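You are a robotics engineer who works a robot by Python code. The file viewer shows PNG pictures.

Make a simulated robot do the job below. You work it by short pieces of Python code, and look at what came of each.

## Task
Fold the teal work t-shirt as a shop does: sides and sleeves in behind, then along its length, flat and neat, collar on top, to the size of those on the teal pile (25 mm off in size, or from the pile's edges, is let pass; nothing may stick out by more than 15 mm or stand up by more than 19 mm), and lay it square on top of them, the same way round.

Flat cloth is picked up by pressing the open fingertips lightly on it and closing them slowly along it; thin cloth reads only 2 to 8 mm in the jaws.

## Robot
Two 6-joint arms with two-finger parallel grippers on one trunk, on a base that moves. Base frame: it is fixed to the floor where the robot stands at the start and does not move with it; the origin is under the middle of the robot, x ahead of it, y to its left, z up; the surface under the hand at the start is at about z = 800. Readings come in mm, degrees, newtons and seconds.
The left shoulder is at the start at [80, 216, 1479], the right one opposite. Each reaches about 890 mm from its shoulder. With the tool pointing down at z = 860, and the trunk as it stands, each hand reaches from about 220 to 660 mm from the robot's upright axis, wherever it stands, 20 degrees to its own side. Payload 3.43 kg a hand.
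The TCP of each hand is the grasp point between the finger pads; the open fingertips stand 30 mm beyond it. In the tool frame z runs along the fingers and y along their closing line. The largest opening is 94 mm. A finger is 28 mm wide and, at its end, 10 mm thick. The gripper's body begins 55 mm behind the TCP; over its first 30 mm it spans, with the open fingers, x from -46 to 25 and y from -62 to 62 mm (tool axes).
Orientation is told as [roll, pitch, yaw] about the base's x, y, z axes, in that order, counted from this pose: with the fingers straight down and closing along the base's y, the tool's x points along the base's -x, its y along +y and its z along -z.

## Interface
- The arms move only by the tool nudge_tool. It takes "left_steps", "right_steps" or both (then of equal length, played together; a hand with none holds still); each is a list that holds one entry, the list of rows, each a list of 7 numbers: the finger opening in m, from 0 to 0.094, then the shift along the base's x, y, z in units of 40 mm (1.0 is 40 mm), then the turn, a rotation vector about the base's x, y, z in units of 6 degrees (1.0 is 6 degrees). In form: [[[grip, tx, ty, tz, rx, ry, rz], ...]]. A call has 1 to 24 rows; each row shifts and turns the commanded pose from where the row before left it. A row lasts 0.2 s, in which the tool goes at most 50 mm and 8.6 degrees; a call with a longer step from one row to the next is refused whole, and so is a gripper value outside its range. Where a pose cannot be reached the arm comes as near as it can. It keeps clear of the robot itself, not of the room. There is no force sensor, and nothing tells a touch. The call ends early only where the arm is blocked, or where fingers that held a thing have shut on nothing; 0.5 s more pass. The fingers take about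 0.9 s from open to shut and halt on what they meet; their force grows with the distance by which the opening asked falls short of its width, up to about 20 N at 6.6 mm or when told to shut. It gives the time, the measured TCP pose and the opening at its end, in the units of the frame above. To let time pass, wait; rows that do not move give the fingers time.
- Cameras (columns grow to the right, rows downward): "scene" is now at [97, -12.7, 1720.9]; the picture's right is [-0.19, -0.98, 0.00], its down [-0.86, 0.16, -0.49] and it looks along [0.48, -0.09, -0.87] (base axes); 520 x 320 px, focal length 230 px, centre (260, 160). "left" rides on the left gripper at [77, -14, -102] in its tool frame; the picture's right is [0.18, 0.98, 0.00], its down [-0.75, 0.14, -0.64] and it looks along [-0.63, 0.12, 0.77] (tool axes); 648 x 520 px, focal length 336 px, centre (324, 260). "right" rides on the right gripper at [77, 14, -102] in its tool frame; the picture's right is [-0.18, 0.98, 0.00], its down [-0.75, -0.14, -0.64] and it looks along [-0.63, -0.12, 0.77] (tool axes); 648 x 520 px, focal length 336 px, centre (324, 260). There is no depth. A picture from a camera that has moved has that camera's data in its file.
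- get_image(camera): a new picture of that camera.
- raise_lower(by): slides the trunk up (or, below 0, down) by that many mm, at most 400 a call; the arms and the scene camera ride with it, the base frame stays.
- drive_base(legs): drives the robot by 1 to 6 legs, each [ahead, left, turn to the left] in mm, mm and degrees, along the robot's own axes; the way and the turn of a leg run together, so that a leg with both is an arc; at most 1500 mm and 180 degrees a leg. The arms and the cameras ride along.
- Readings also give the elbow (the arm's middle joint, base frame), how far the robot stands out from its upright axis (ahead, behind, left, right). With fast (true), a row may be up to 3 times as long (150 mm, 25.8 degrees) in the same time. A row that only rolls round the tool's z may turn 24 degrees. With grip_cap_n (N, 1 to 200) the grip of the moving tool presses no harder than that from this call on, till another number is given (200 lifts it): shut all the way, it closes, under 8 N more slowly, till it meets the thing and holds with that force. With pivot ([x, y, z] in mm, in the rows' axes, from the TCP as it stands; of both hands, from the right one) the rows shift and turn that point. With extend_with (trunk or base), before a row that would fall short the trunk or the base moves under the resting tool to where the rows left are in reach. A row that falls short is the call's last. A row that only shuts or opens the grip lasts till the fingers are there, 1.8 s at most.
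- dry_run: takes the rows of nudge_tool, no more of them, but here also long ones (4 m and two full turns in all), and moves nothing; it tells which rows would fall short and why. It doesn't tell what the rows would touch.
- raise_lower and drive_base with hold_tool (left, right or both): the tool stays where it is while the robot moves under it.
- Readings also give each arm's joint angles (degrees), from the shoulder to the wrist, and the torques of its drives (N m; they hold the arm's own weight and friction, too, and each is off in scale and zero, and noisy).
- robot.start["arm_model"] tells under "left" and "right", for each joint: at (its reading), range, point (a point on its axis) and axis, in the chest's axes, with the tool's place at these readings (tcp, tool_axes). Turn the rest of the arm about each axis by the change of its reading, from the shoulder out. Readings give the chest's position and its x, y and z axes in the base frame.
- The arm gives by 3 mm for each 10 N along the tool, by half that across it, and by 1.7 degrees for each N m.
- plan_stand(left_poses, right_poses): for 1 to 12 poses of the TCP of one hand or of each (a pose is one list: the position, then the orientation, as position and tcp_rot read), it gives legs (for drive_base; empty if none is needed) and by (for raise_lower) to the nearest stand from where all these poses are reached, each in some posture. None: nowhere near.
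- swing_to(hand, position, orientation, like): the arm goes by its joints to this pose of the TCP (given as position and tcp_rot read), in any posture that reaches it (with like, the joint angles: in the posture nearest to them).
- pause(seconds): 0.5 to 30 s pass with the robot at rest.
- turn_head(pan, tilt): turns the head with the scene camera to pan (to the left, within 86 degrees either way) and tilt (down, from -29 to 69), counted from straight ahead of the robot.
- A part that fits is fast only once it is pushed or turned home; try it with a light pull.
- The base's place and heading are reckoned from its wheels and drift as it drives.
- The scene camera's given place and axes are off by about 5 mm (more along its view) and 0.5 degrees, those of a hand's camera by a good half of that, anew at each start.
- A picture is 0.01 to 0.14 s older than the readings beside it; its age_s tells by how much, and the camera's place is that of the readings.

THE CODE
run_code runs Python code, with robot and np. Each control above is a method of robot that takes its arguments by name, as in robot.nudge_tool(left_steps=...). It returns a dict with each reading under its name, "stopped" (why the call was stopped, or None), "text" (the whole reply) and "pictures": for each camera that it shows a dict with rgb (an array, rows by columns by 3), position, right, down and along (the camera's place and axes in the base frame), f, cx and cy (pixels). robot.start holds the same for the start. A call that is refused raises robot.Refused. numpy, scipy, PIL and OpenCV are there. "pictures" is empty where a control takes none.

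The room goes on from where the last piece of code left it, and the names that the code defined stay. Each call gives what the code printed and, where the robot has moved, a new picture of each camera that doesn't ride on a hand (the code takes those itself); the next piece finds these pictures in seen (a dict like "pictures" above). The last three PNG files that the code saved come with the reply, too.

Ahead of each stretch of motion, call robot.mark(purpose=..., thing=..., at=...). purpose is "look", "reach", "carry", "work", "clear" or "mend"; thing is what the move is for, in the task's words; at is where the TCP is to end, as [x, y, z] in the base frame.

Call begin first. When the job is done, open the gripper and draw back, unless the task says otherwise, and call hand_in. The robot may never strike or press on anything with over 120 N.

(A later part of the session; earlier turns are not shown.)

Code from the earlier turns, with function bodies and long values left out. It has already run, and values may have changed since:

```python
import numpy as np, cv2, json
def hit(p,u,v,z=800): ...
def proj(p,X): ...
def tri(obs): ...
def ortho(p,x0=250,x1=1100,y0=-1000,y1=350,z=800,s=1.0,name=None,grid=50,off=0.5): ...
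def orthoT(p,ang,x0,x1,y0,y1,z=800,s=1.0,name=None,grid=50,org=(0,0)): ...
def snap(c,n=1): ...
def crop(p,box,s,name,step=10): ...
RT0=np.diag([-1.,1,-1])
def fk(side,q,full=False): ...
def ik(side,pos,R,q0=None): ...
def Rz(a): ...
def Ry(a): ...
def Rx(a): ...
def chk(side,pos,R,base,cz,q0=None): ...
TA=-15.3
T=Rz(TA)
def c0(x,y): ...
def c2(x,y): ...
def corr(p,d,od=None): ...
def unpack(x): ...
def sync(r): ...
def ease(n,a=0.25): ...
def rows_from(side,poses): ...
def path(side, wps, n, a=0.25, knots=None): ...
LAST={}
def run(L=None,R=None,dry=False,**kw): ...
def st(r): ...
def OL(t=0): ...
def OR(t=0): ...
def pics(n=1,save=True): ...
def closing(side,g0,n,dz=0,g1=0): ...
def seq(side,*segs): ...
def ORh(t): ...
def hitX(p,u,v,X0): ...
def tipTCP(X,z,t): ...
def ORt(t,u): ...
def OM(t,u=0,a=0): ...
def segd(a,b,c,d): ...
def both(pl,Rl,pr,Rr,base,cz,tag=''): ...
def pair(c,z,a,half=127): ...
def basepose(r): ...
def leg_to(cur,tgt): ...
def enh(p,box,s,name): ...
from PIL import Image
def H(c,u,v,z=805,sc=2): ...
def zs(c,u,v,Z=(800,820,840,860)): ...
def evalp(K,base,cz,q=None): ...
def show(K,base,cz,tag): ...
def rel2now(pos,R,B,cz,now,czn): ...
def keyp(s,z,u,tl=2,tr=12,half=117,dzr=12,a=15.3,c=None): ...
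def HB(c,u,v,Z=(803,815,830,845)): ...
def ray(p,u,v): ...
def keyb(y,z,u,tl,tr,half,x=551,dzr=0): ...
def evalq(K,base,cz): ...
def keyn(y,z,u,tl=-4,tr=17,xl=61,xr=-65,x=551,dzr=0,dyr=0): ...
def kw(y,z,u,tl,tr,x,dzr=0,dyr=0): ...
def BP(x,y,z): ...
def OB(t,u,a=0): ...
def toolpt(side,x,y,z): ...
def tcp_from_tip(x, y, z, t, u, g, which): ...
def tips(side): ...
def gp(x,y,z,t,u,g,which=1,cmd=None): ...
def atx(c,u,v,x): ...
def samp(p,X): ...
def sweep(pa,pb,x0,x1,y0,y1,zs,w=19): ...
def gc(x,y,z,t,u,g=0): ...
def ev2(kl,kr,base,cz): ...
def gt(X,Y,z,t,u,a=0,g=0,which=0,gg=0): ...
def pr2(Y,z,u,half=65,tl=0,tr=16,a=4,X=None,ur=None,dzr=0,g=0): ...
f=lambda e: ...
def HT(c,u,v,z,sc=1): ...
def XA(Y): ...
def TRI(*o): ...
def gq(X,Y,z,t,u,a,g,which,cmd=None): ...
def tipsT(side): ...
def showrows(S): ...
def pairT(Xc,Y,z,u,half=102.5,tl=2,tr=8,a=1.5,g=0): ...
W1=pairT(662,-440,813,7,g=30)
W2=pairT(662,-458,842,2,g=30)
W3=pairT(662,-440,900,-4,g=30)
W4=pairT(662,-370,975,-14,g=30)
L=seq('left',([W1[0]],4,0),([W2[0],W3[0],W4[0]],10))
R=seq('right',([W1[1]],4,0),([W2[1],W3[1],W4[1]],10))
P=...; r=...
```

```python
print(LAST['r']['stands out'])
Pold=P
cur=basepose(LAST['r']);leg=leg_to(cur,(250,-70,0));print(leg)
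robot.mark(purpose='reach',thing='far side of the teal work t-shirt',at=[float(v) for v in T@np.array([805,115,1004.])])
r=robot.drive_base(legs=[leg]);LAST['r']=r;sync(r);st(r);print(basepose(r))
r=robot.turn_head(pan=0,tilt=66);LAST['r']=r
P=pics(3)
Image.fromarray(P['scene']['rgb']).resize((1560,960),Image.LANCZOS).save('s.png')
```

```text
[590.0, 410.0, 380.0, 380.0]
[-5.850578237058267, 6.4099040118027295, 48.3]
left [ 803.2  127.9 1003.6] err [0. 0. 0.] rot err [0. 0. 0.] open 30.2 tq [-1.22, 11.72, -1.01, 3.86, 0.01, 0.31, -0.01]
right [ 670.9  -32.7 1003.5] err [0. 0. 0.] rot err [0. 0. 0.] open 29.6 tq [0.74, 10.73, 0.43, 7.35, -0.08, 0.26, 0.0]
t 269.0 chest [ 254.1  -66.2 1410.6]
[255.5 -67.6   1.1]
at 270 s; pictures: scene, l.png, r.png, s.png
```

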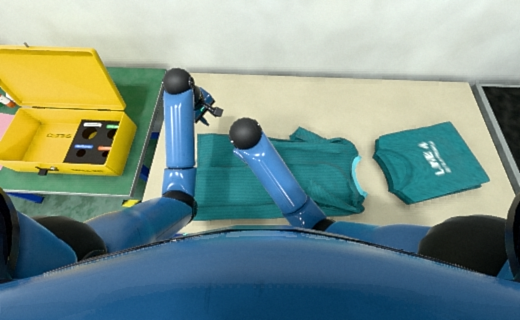

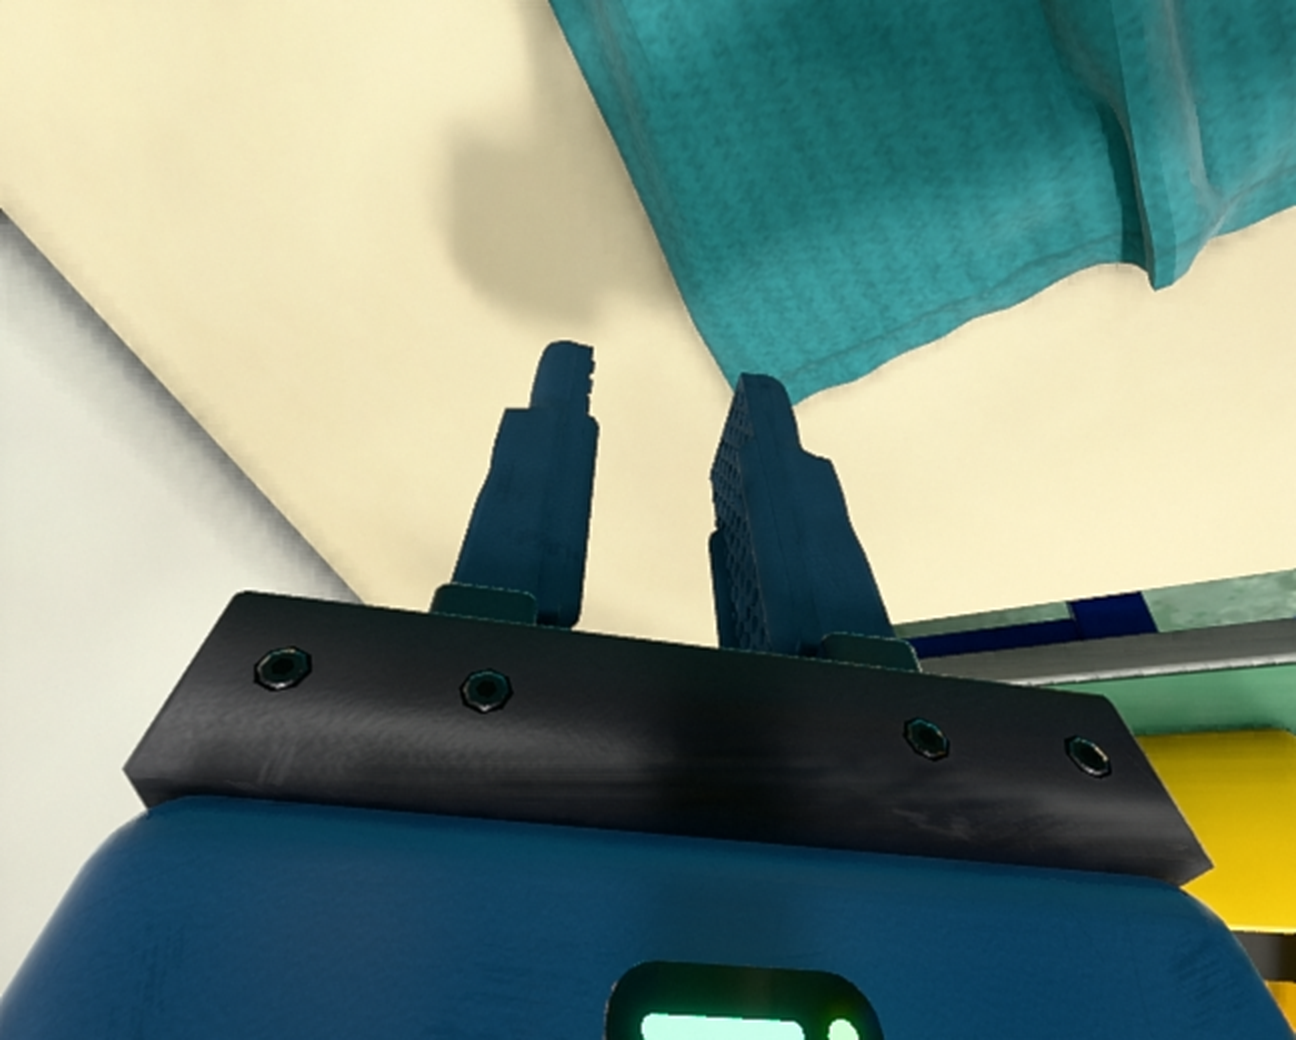

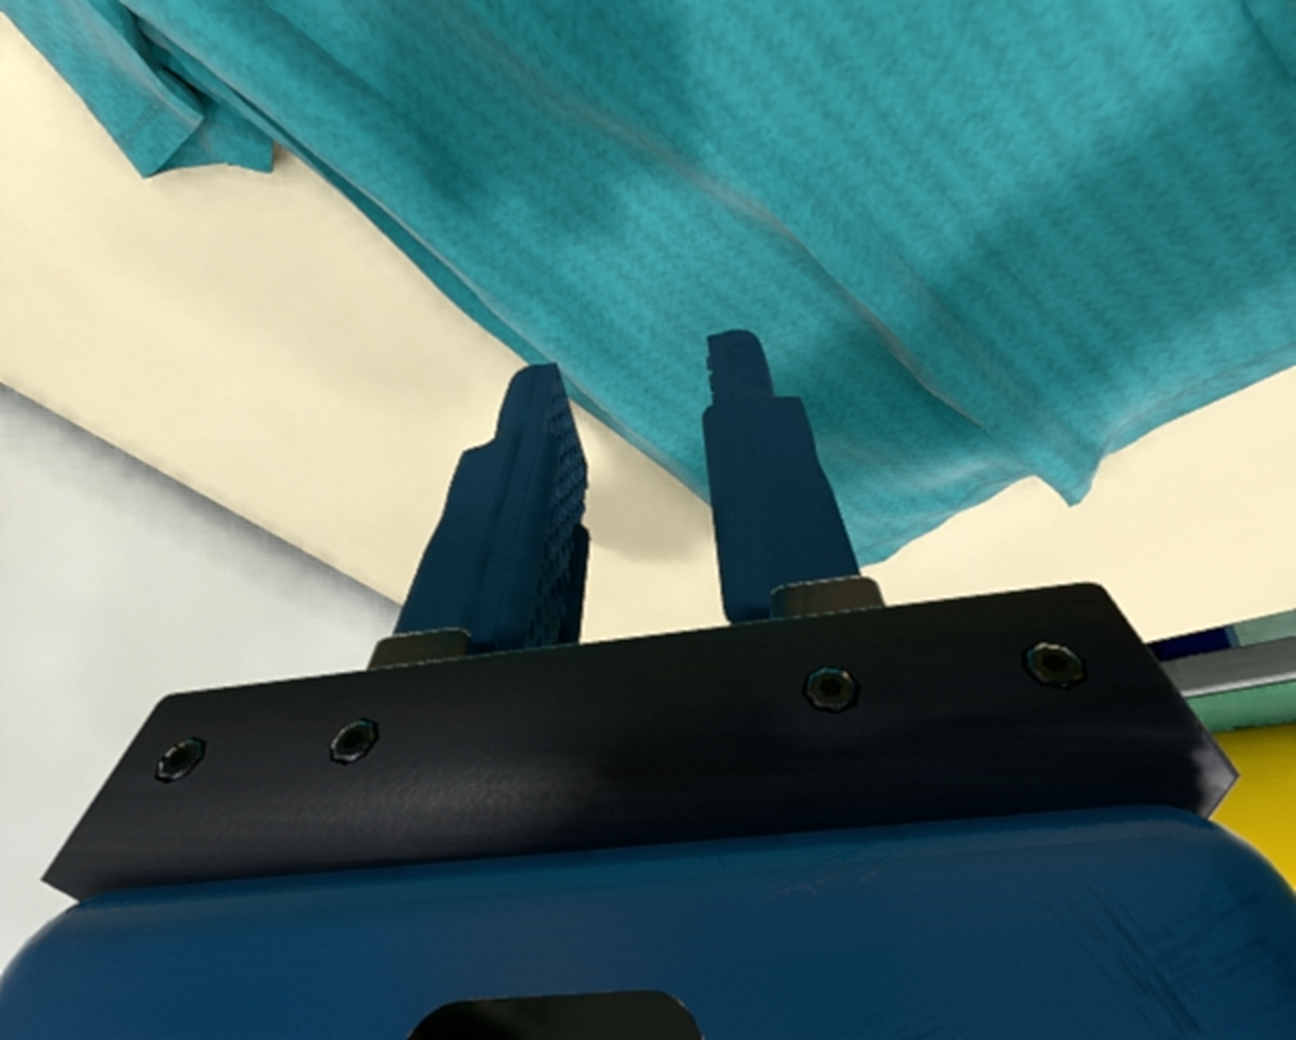

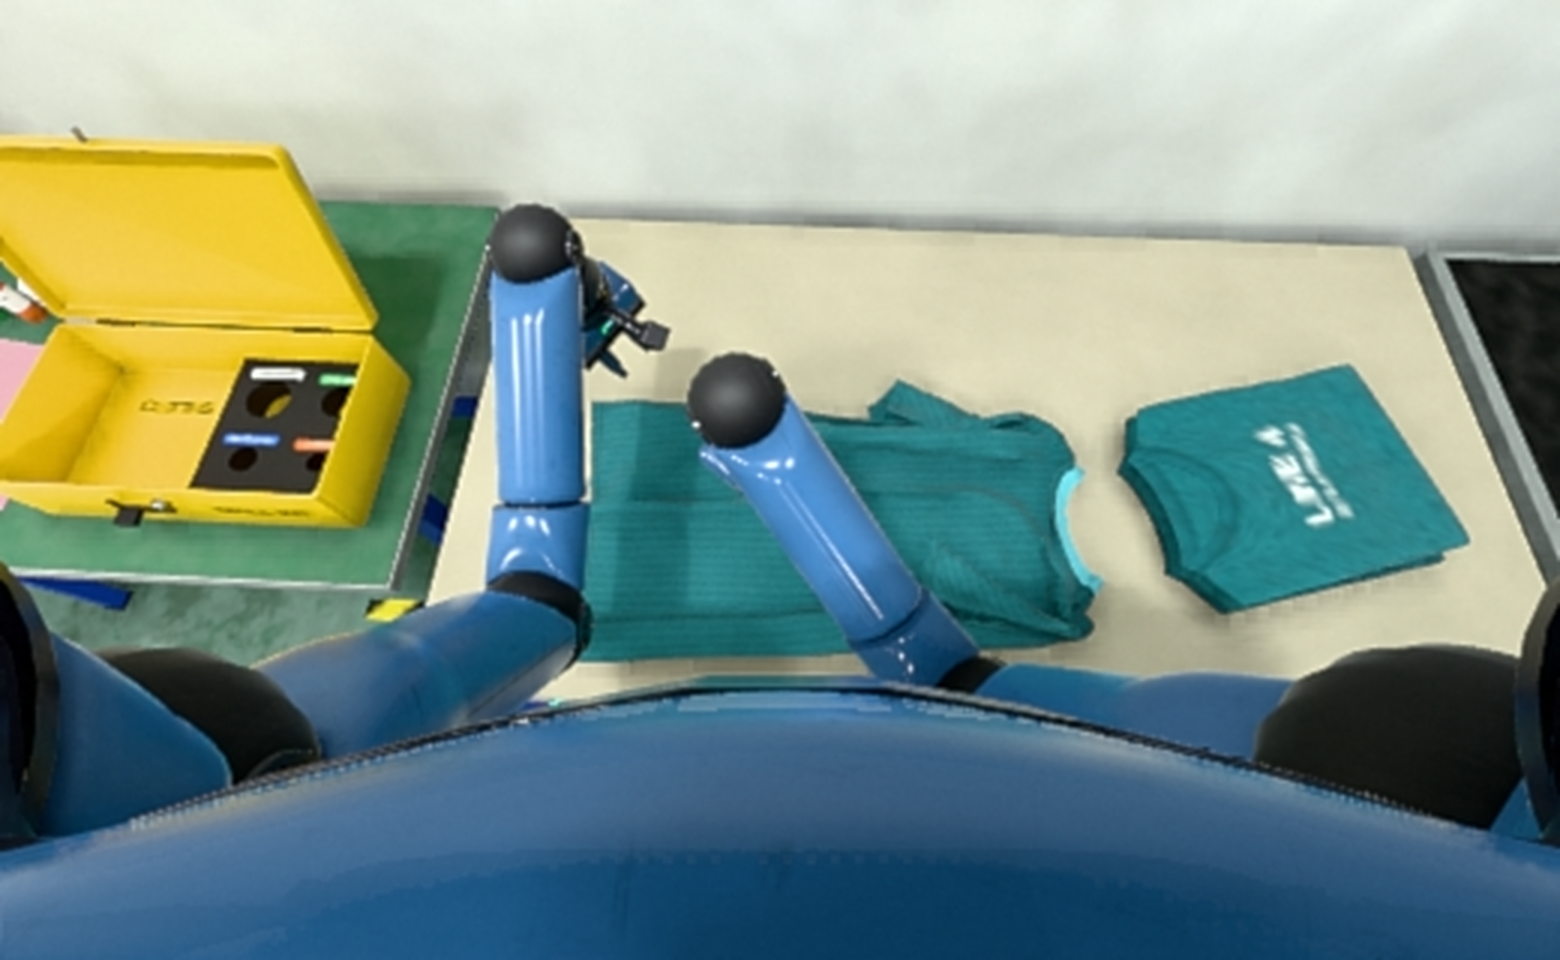

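```python
def bright(p,gam=0.7,top=190):
    q=dict(p);q['rgb']=np.clip((p['rgb'].astype(float)/top)**gam*255,0,255).astype(np.uint8);return q
orthoT(bright(P['scene']),TA,400,1000,-700,400,z=805,s=1.4,name='o.png',grid=50)
orthoT(P['right'],TA,400,1000,-500,350,z=805,s=1.6,name='or.png',grid=50)
orthoT(P['left'],TA,400,1000,-200,350,z=805,s=1.6,name='ol.png',grid=50)
```

```text
at 270 s; pictures: o.png, or.png, ol.png
```

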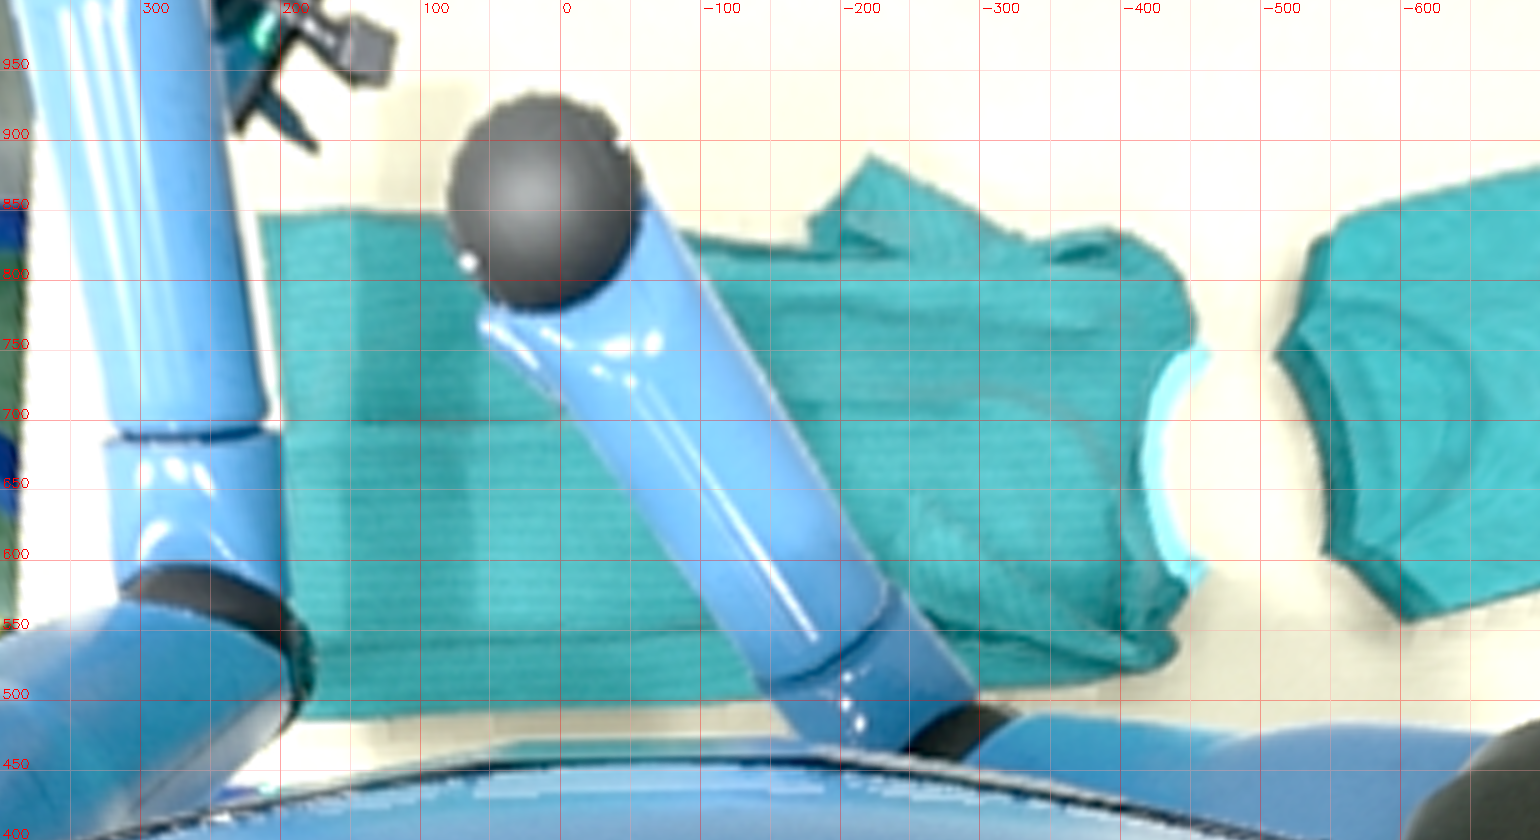

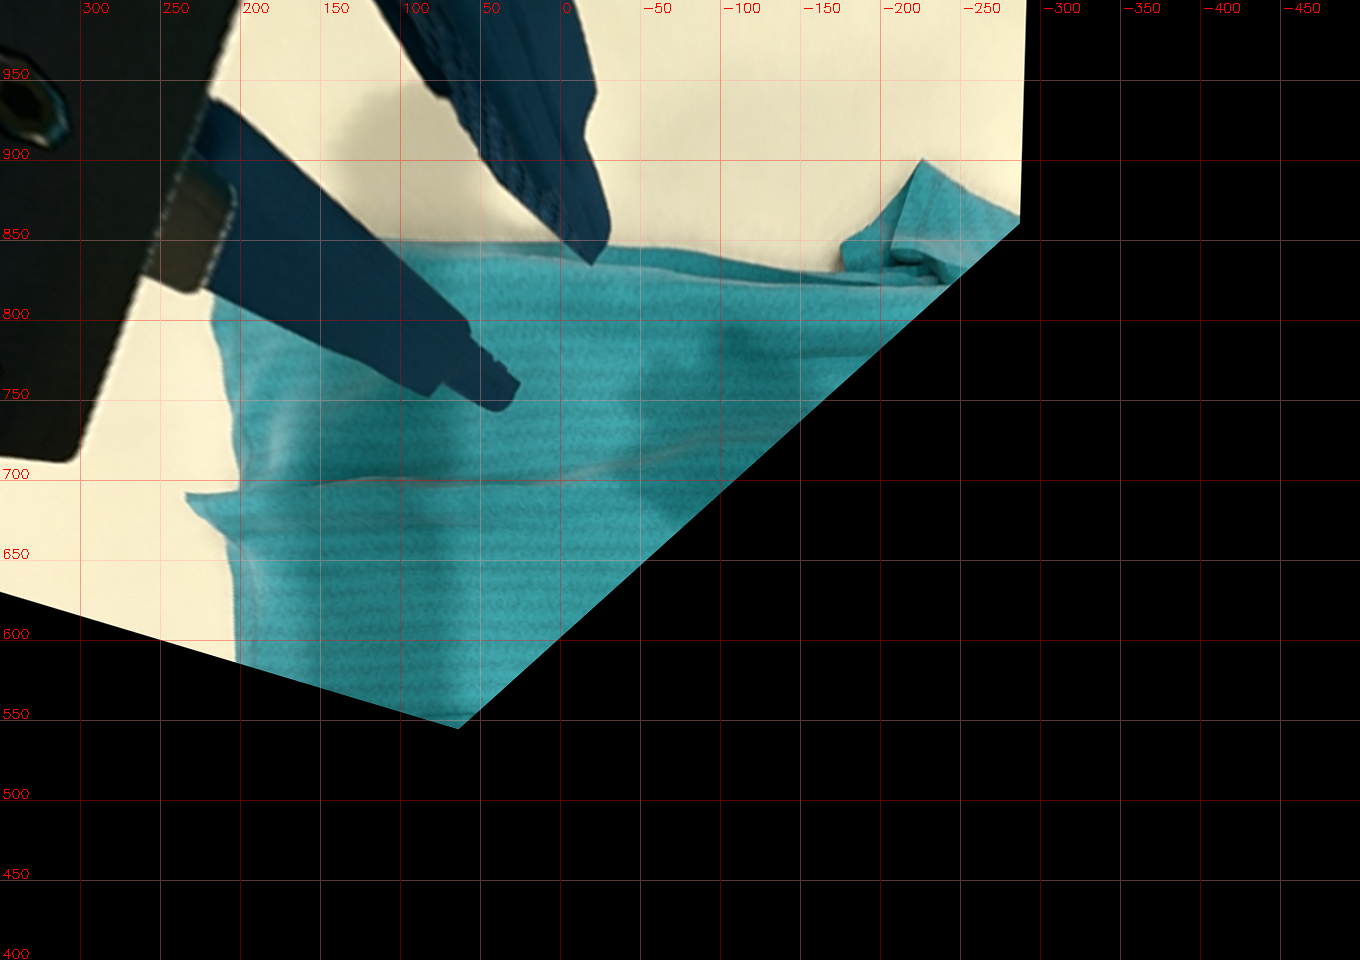

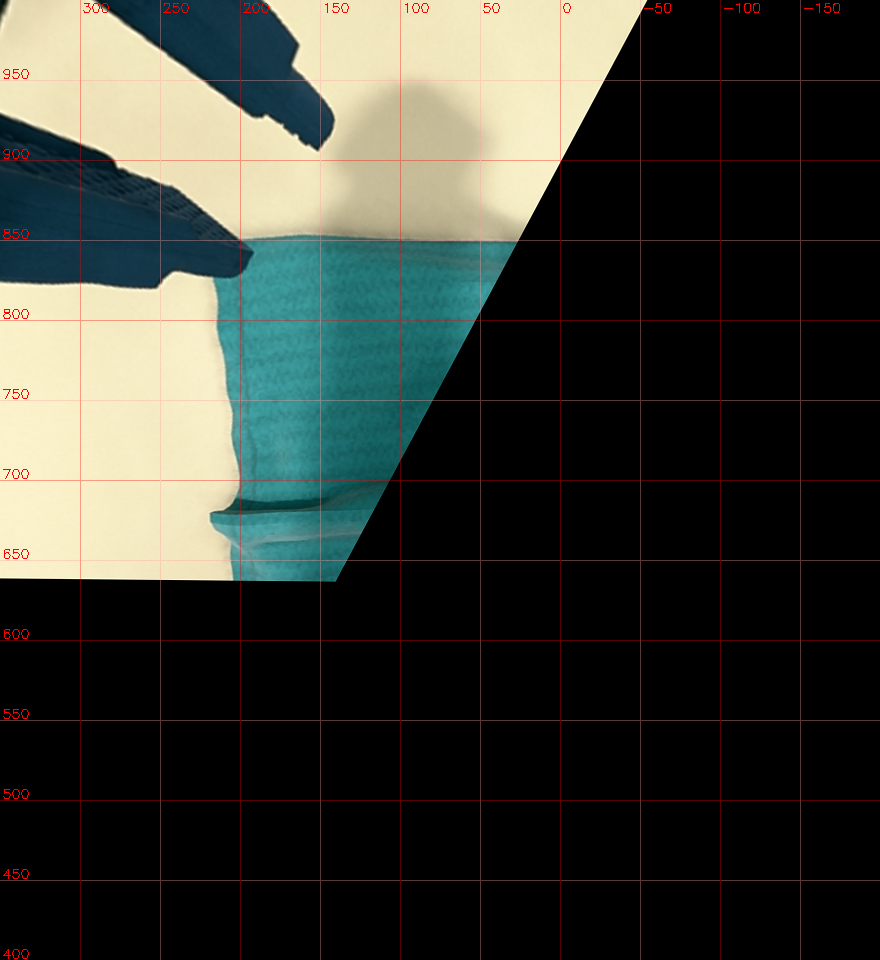

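```python
orthoT(Pold['right'],TA,450,1000,-600,0,z=807,s=2,name='or2.png',grid=50)
orthoT(Pold['left'],TA,450,1000,-600,0,z=807,s=2,name='ol2.png',grid=50)
```

```text
at 270 s; pictures: or2.png, ol2.png
```

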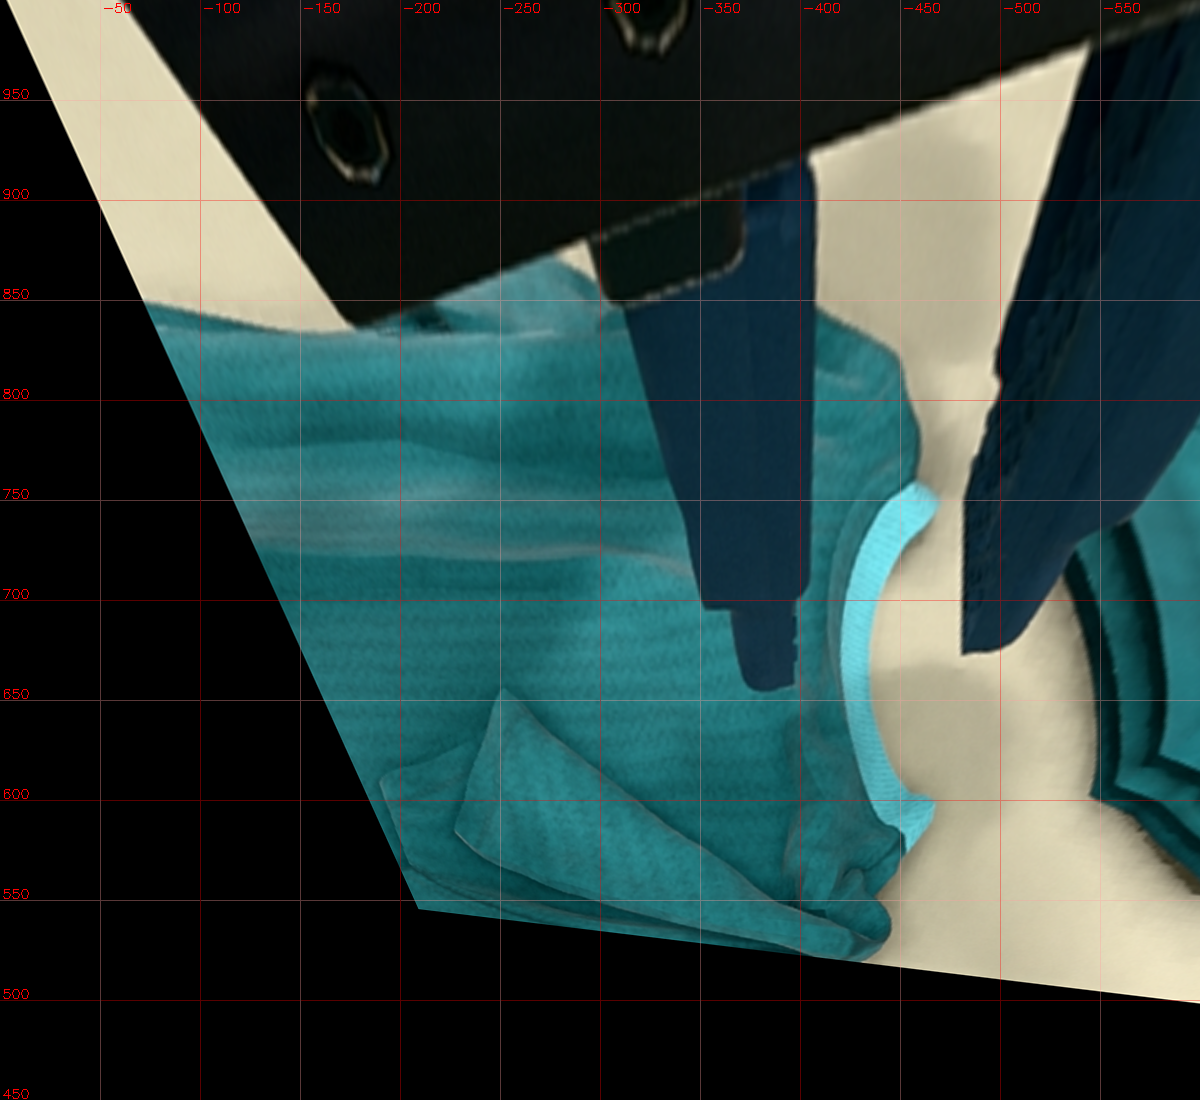

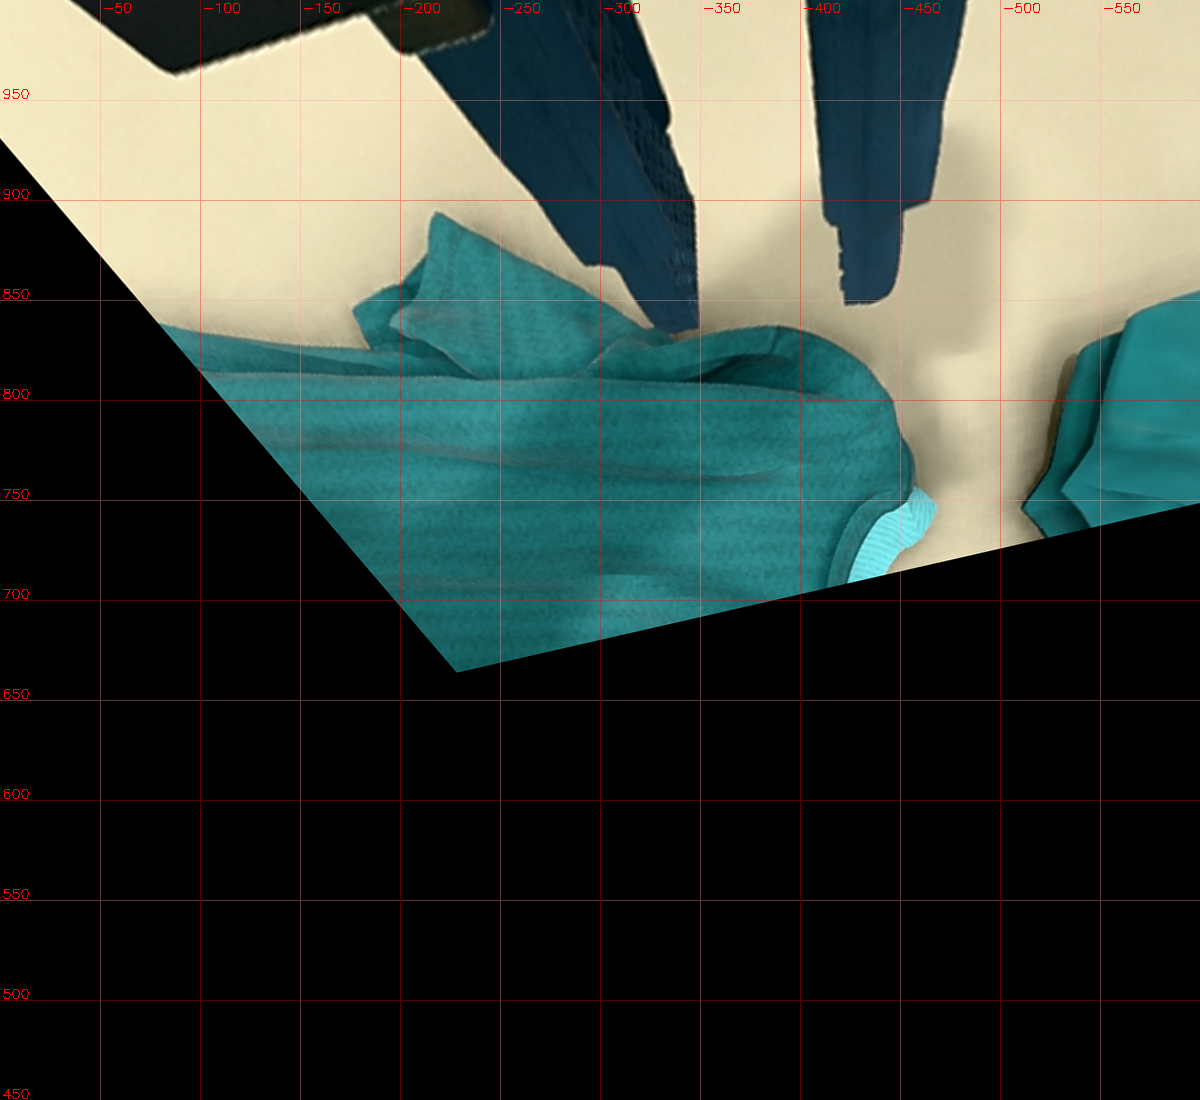

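```python
def gx(side,X,Y,z,t=0,a=0,g=0,which=0,u=0,cmd=None):
    # closing along X (turned by a about z); which=+1: pad edge of the +X fingertip, -1: of the -X fingertip
    Rm=Rz(a)@Ry(-t)@Rx(u)@(Rz(-90) if side=='left' else Rz(90))@RT0
    e=Rm[:,1]*np.sign((Rz(-a)@Rm)[0,1])
    return (np.array([X,Y,z],float)-Rm[:,2]*30-which*g/2*e,Rm,g if cmd is None else cmd)
KL=[gx('left',525,190,803),gx('left',500,205,850),gx('left',450,215,850,-10),gx('left',540,215,900),gx('left',620,215,815,10)]
KR=[gx('right',630,-255,808),gx('right',500,-280,1000),gx('right',345,-295,900,-15),gx('right',540,-295,1020),gx('right',750,-295,825,20)]
for bx in (60,100,130):
  for cz in (1410,1450,1500):
    print(bx,cz,[f(ev2(a,b,(bx,-45,0),cz)) for a,b in zip(KL,KR)])
```

```text
60 1410 ['0/0/gap 431 j6 -94 -88 elb 89 65', '0/46/gap 431 j6 -103 -114 elb 102 124', '0/32/gap 431 j6 -112 -114 elb 102 125', '0/53/gap 431 j6 -110 -114 elb 101 119', '0/0/gap 431 j6 -82 -63 elb 79 51']
60 1450 ['0/0/gap 431 j6 -86 -79 elb 81 55', '0/25/gap 431 j6 -96 -114 elb 95 118', '0/10/gap 431 j6 -105 -114 elb 95 117', '0/31/gap 431 j6 -103 -114 elb 95 113', '0/0/gap 431 j6 -75 -52 elb 70 37']
60 1500 ['0/0/gap 431 j6 -76 -65 elb 69 35', '0/0/gap 431 j6 -86 -113 elb 85 110', '0/0/gap 431 j6 -96 -109 elb 86 108', '0/3/gap 431 j6 -94 -114 elb 87 105', '0/13/gap 431 j6 -64 -34 elb 56 12']
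100 1410 ['0/0/gap 431 j6 -95 -91 elb 96 76', '0/48/gap 431 j6 -103 -114 elb 108 131', '0/26/gap 425 j6 -112 -114 elb 109 130', '0/57/gap 431 j6 -112 -114 elb 109 127', '0/0/gap 431 j6 -85 -68 elb 87 65']
100 1450 ['0/0/gap 431 j6 -87 -83 elb 88 67', '0/26/gap 431 j6 -96 -114 elb 101 125', '0/5/gap 425 j6 -105 -114 elb 102 122', '0/35/gap 431 j6 -104 -114 elb 103 121', '0/0/gap 431 j6 -77 -60 elb 79 55']
100 1500 ['0/0/gap 431 j6 -78 -72 elb 77 53', '0/0/gap 431 j6 -87 -114 elb 92 117', '0/0/gap 426 j6 -96 -107 elb 92 113', '0/8/gap 431 j6 -96 -114 elb 95 113', '0/0/gap 431 j6 -67 -46 elb 67 36']
130 1410 ['0/0/gap 431 j6 -95 -93 elb 101 83', '0/47/gap 426 j6 -103 -114 elb 113 136', '0/20/gap 414 j6 -112 -114 elb 113 133', '0/58/gap 431 j6 -112 -114 elb 114 132', '0/0/gap 431 j6 -86 -71 elb 93 74']
130 1450 ['0/0/gap 431 j6 -88 -86 elb 93 74', '0/26/gap 427 j6 -96 -114 elb 106 130', '0/0/gap 414 j6 -105 -114 elb 106 125', '0/37/gap 431 j6 -105 -114 elb 108 127', '0/0/gap 431 j6 -78 -63 elb 85 65']
130 1500 ['0/0/gap 431 j6 -78 -75 elb 82 62', '0/0/gap 428 j6 -87 -114 elb 96 122', '0/0/gap 415 j6 -96 -106 elb 97 116', '0/10/gap 431 j6 -96 -114 elb 100 119', '0/0/gap 431 j6 -69 -52 elb 74 50']
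at 270 s; pictures: none, as the robot has not moved
```

```python
robot.mark(purpose='reach',thing='near sleeve and hem corner of the teal work t-shirt',at=[float(v) for v in T@np.array([635,-265,930.])])
cur=basepose(LAST['r']);leg=leg_to(cur,(112,-50,0));print(leg)
r=robot.drive_base(legs=[leg]);LAST['r']=r;sync(r)
r=robot.raise_lower(by=88);LAST['r']=r;sync(r);st(r);print(basepose(r))
AL=gx('left',530,215,905,g=50);AR=gx('right',630,-290,925,a=0,g=50)
L=seq('left',([AL],20));R=seq('right',([AR],20))
r=run(L,R,dry=True)
```

```text
[-143.31423930092166, 18.955774601521483, -1.1000000000000014]
left [ 661.5  135.2 1091.4] err [0. 0. 0.] rot err [0. 0. 0.] open 30.2 tq [-1.04, 11.31, -1.36, 4.78, 0.12, 0.17, 0.03]
right [ 525.9  -22.9 1090.9] err [0. 0. 0.] rot err [0. 0. 0.] open 29.6 tq [0.13, 11.62, 0.44, 7.24, -0.25, 0.18, -0.02]
t 273.6 chest [ 108.2  -47.3 1498.9]
[105.8 -50.7  -0.3]
every row is in reach
at 274 s; pictures: scene
```

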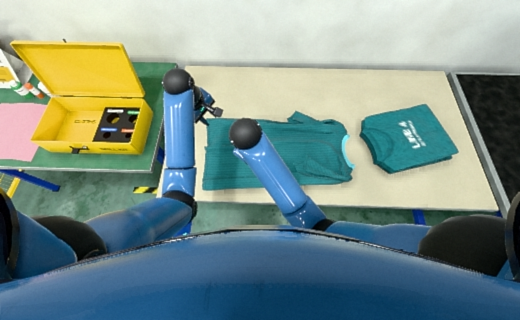

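```python
Pa=pics(3,save=False)
L=seq('left',([AL],22,0.2));R=seq('right',([AR],22,0.2))
r=run(L,R)
P=pics(3)
orthoT(bright(Pa['scene']),TA,400,1000,-700,400,z=805,s=1.4,name='o.png',grid=50)
```

```text
left [529.8 214.  935. ] err [-0.2 -1.   0. ] rot err [0.  0.1 0.1] open 49.1 tq [-0.33, 7.63, -0.96, 4.68, -0.17, 0.13, 0.03]
right [ 630.2 -290.4  955.8] err [ 0.2 -0.4  0.8] rot err [ 0.2  0.  -0.2] open 48.8 tq [0.08, 12.87, 0.34, 7.91, -0.03, 0.05, 0.04]
t 278.5 chest [ 108.2  -47.4 1498.9]
at 278 s; pictures: scene, l.png, r.png, o.png
```

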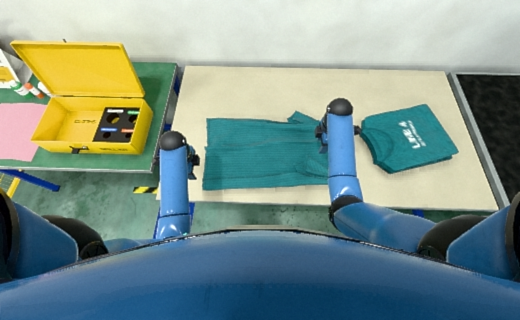

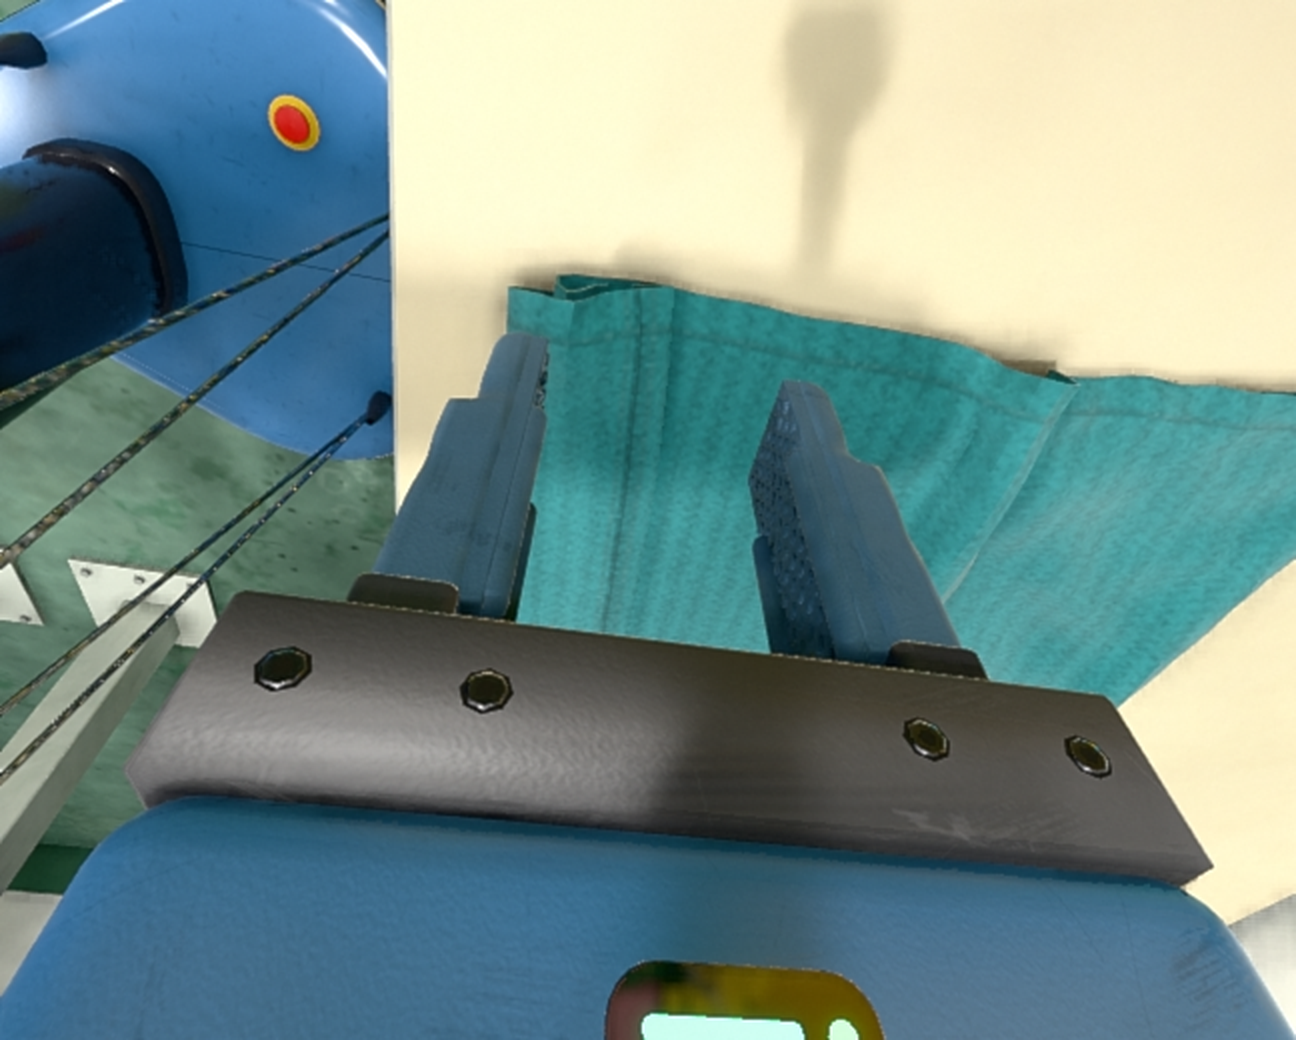

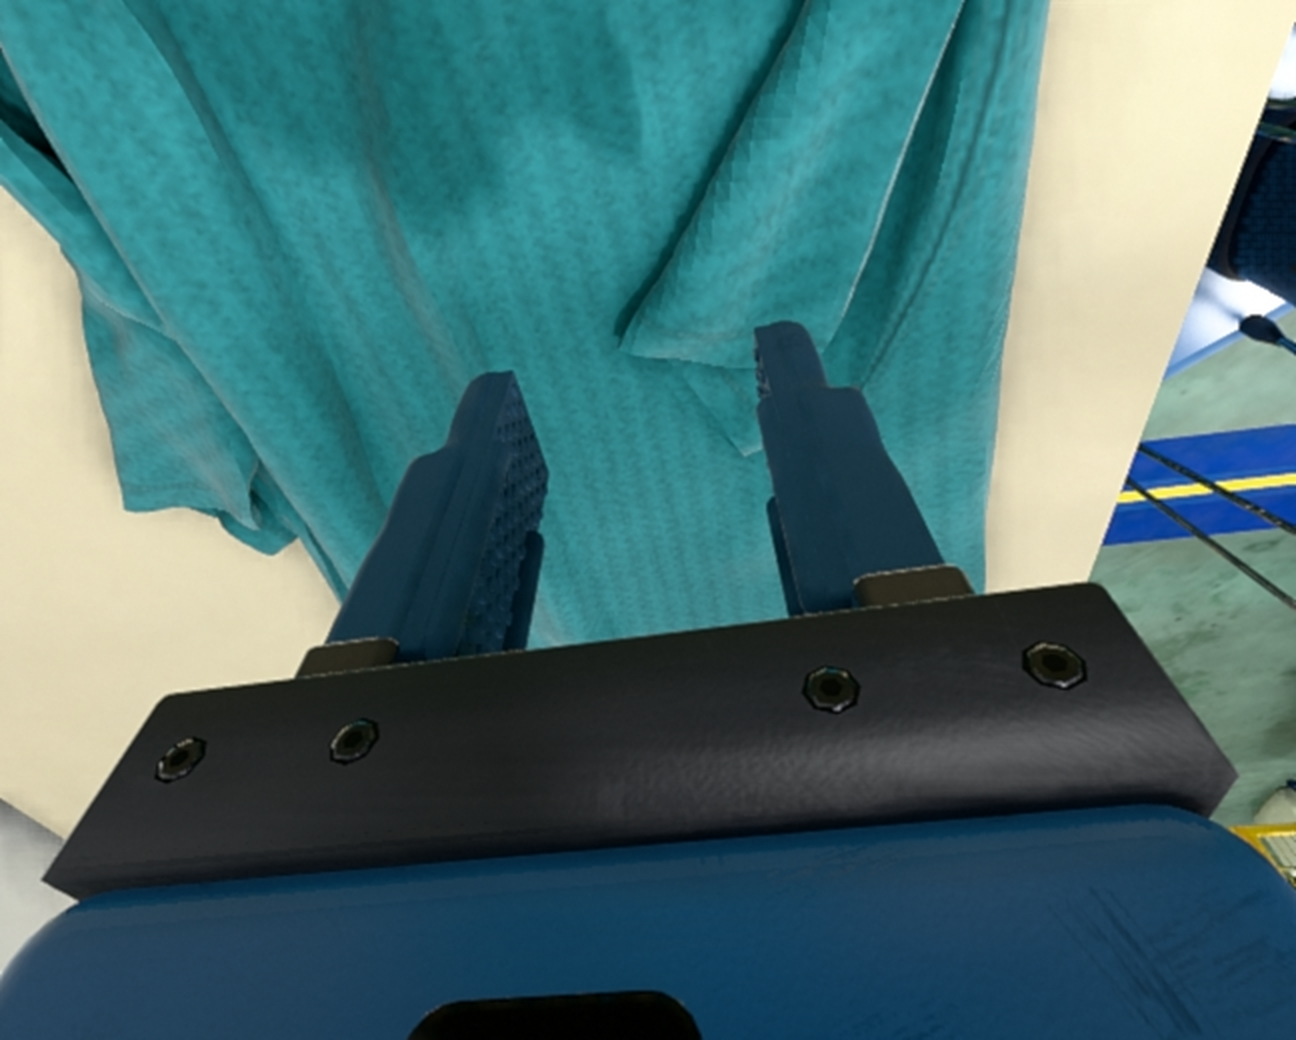

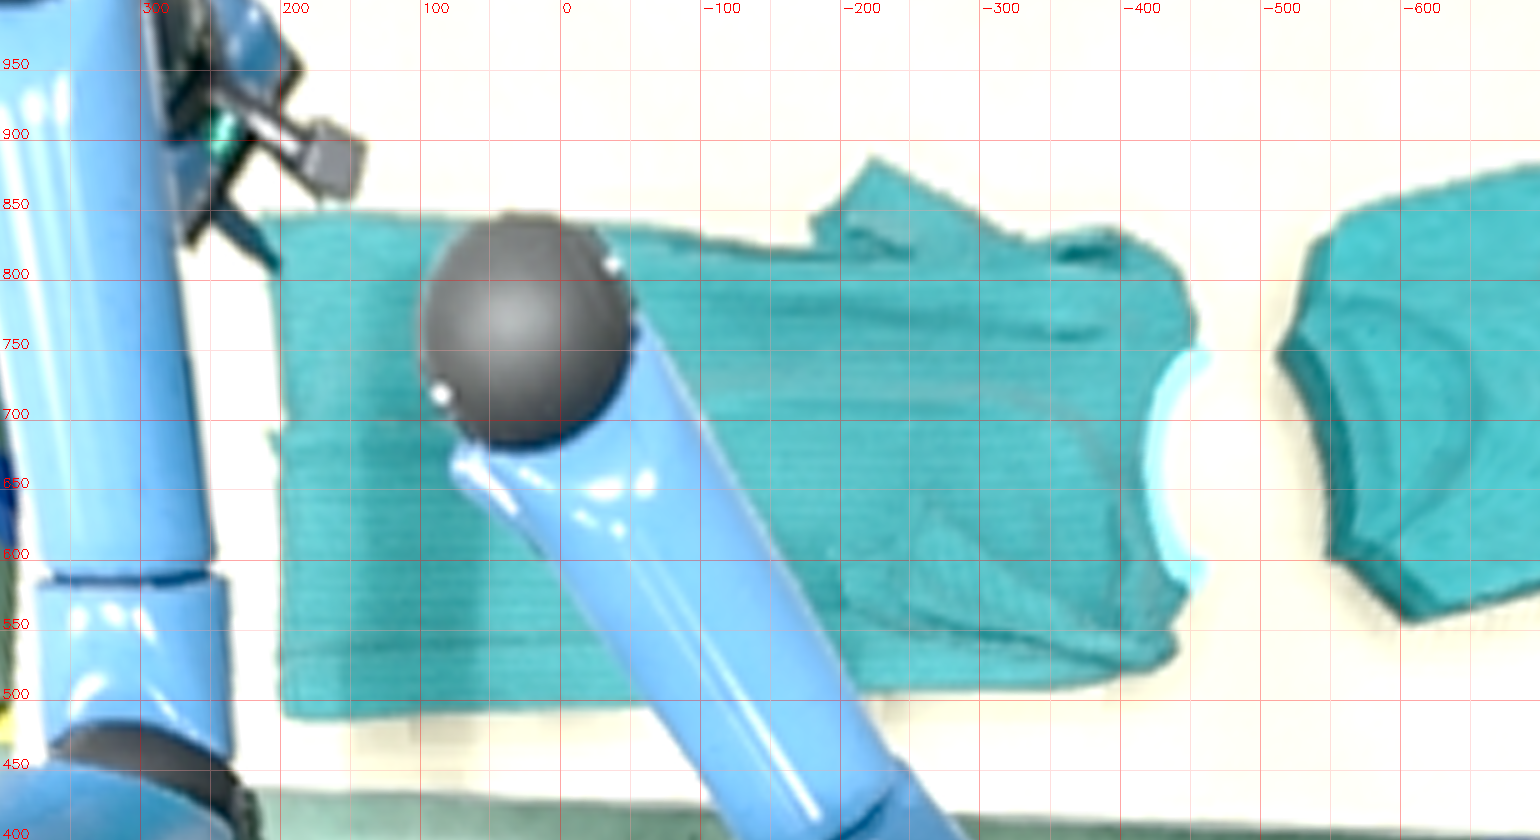

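```python
P=pics(6,save=False)
enh(P['left'],(240,120,380,220),9,'c1.png')
orthoT(P['left'],TA,440,900,-50,260,z=806,s=3,name='ol.png',grid=50)
orthoT(P['right'],TA,450,950,-420,0,z=808,s=2.5,name='or.png',grid=50)
```

```text
at 278 s; pictures: c1.png, ol.png, or.png
```

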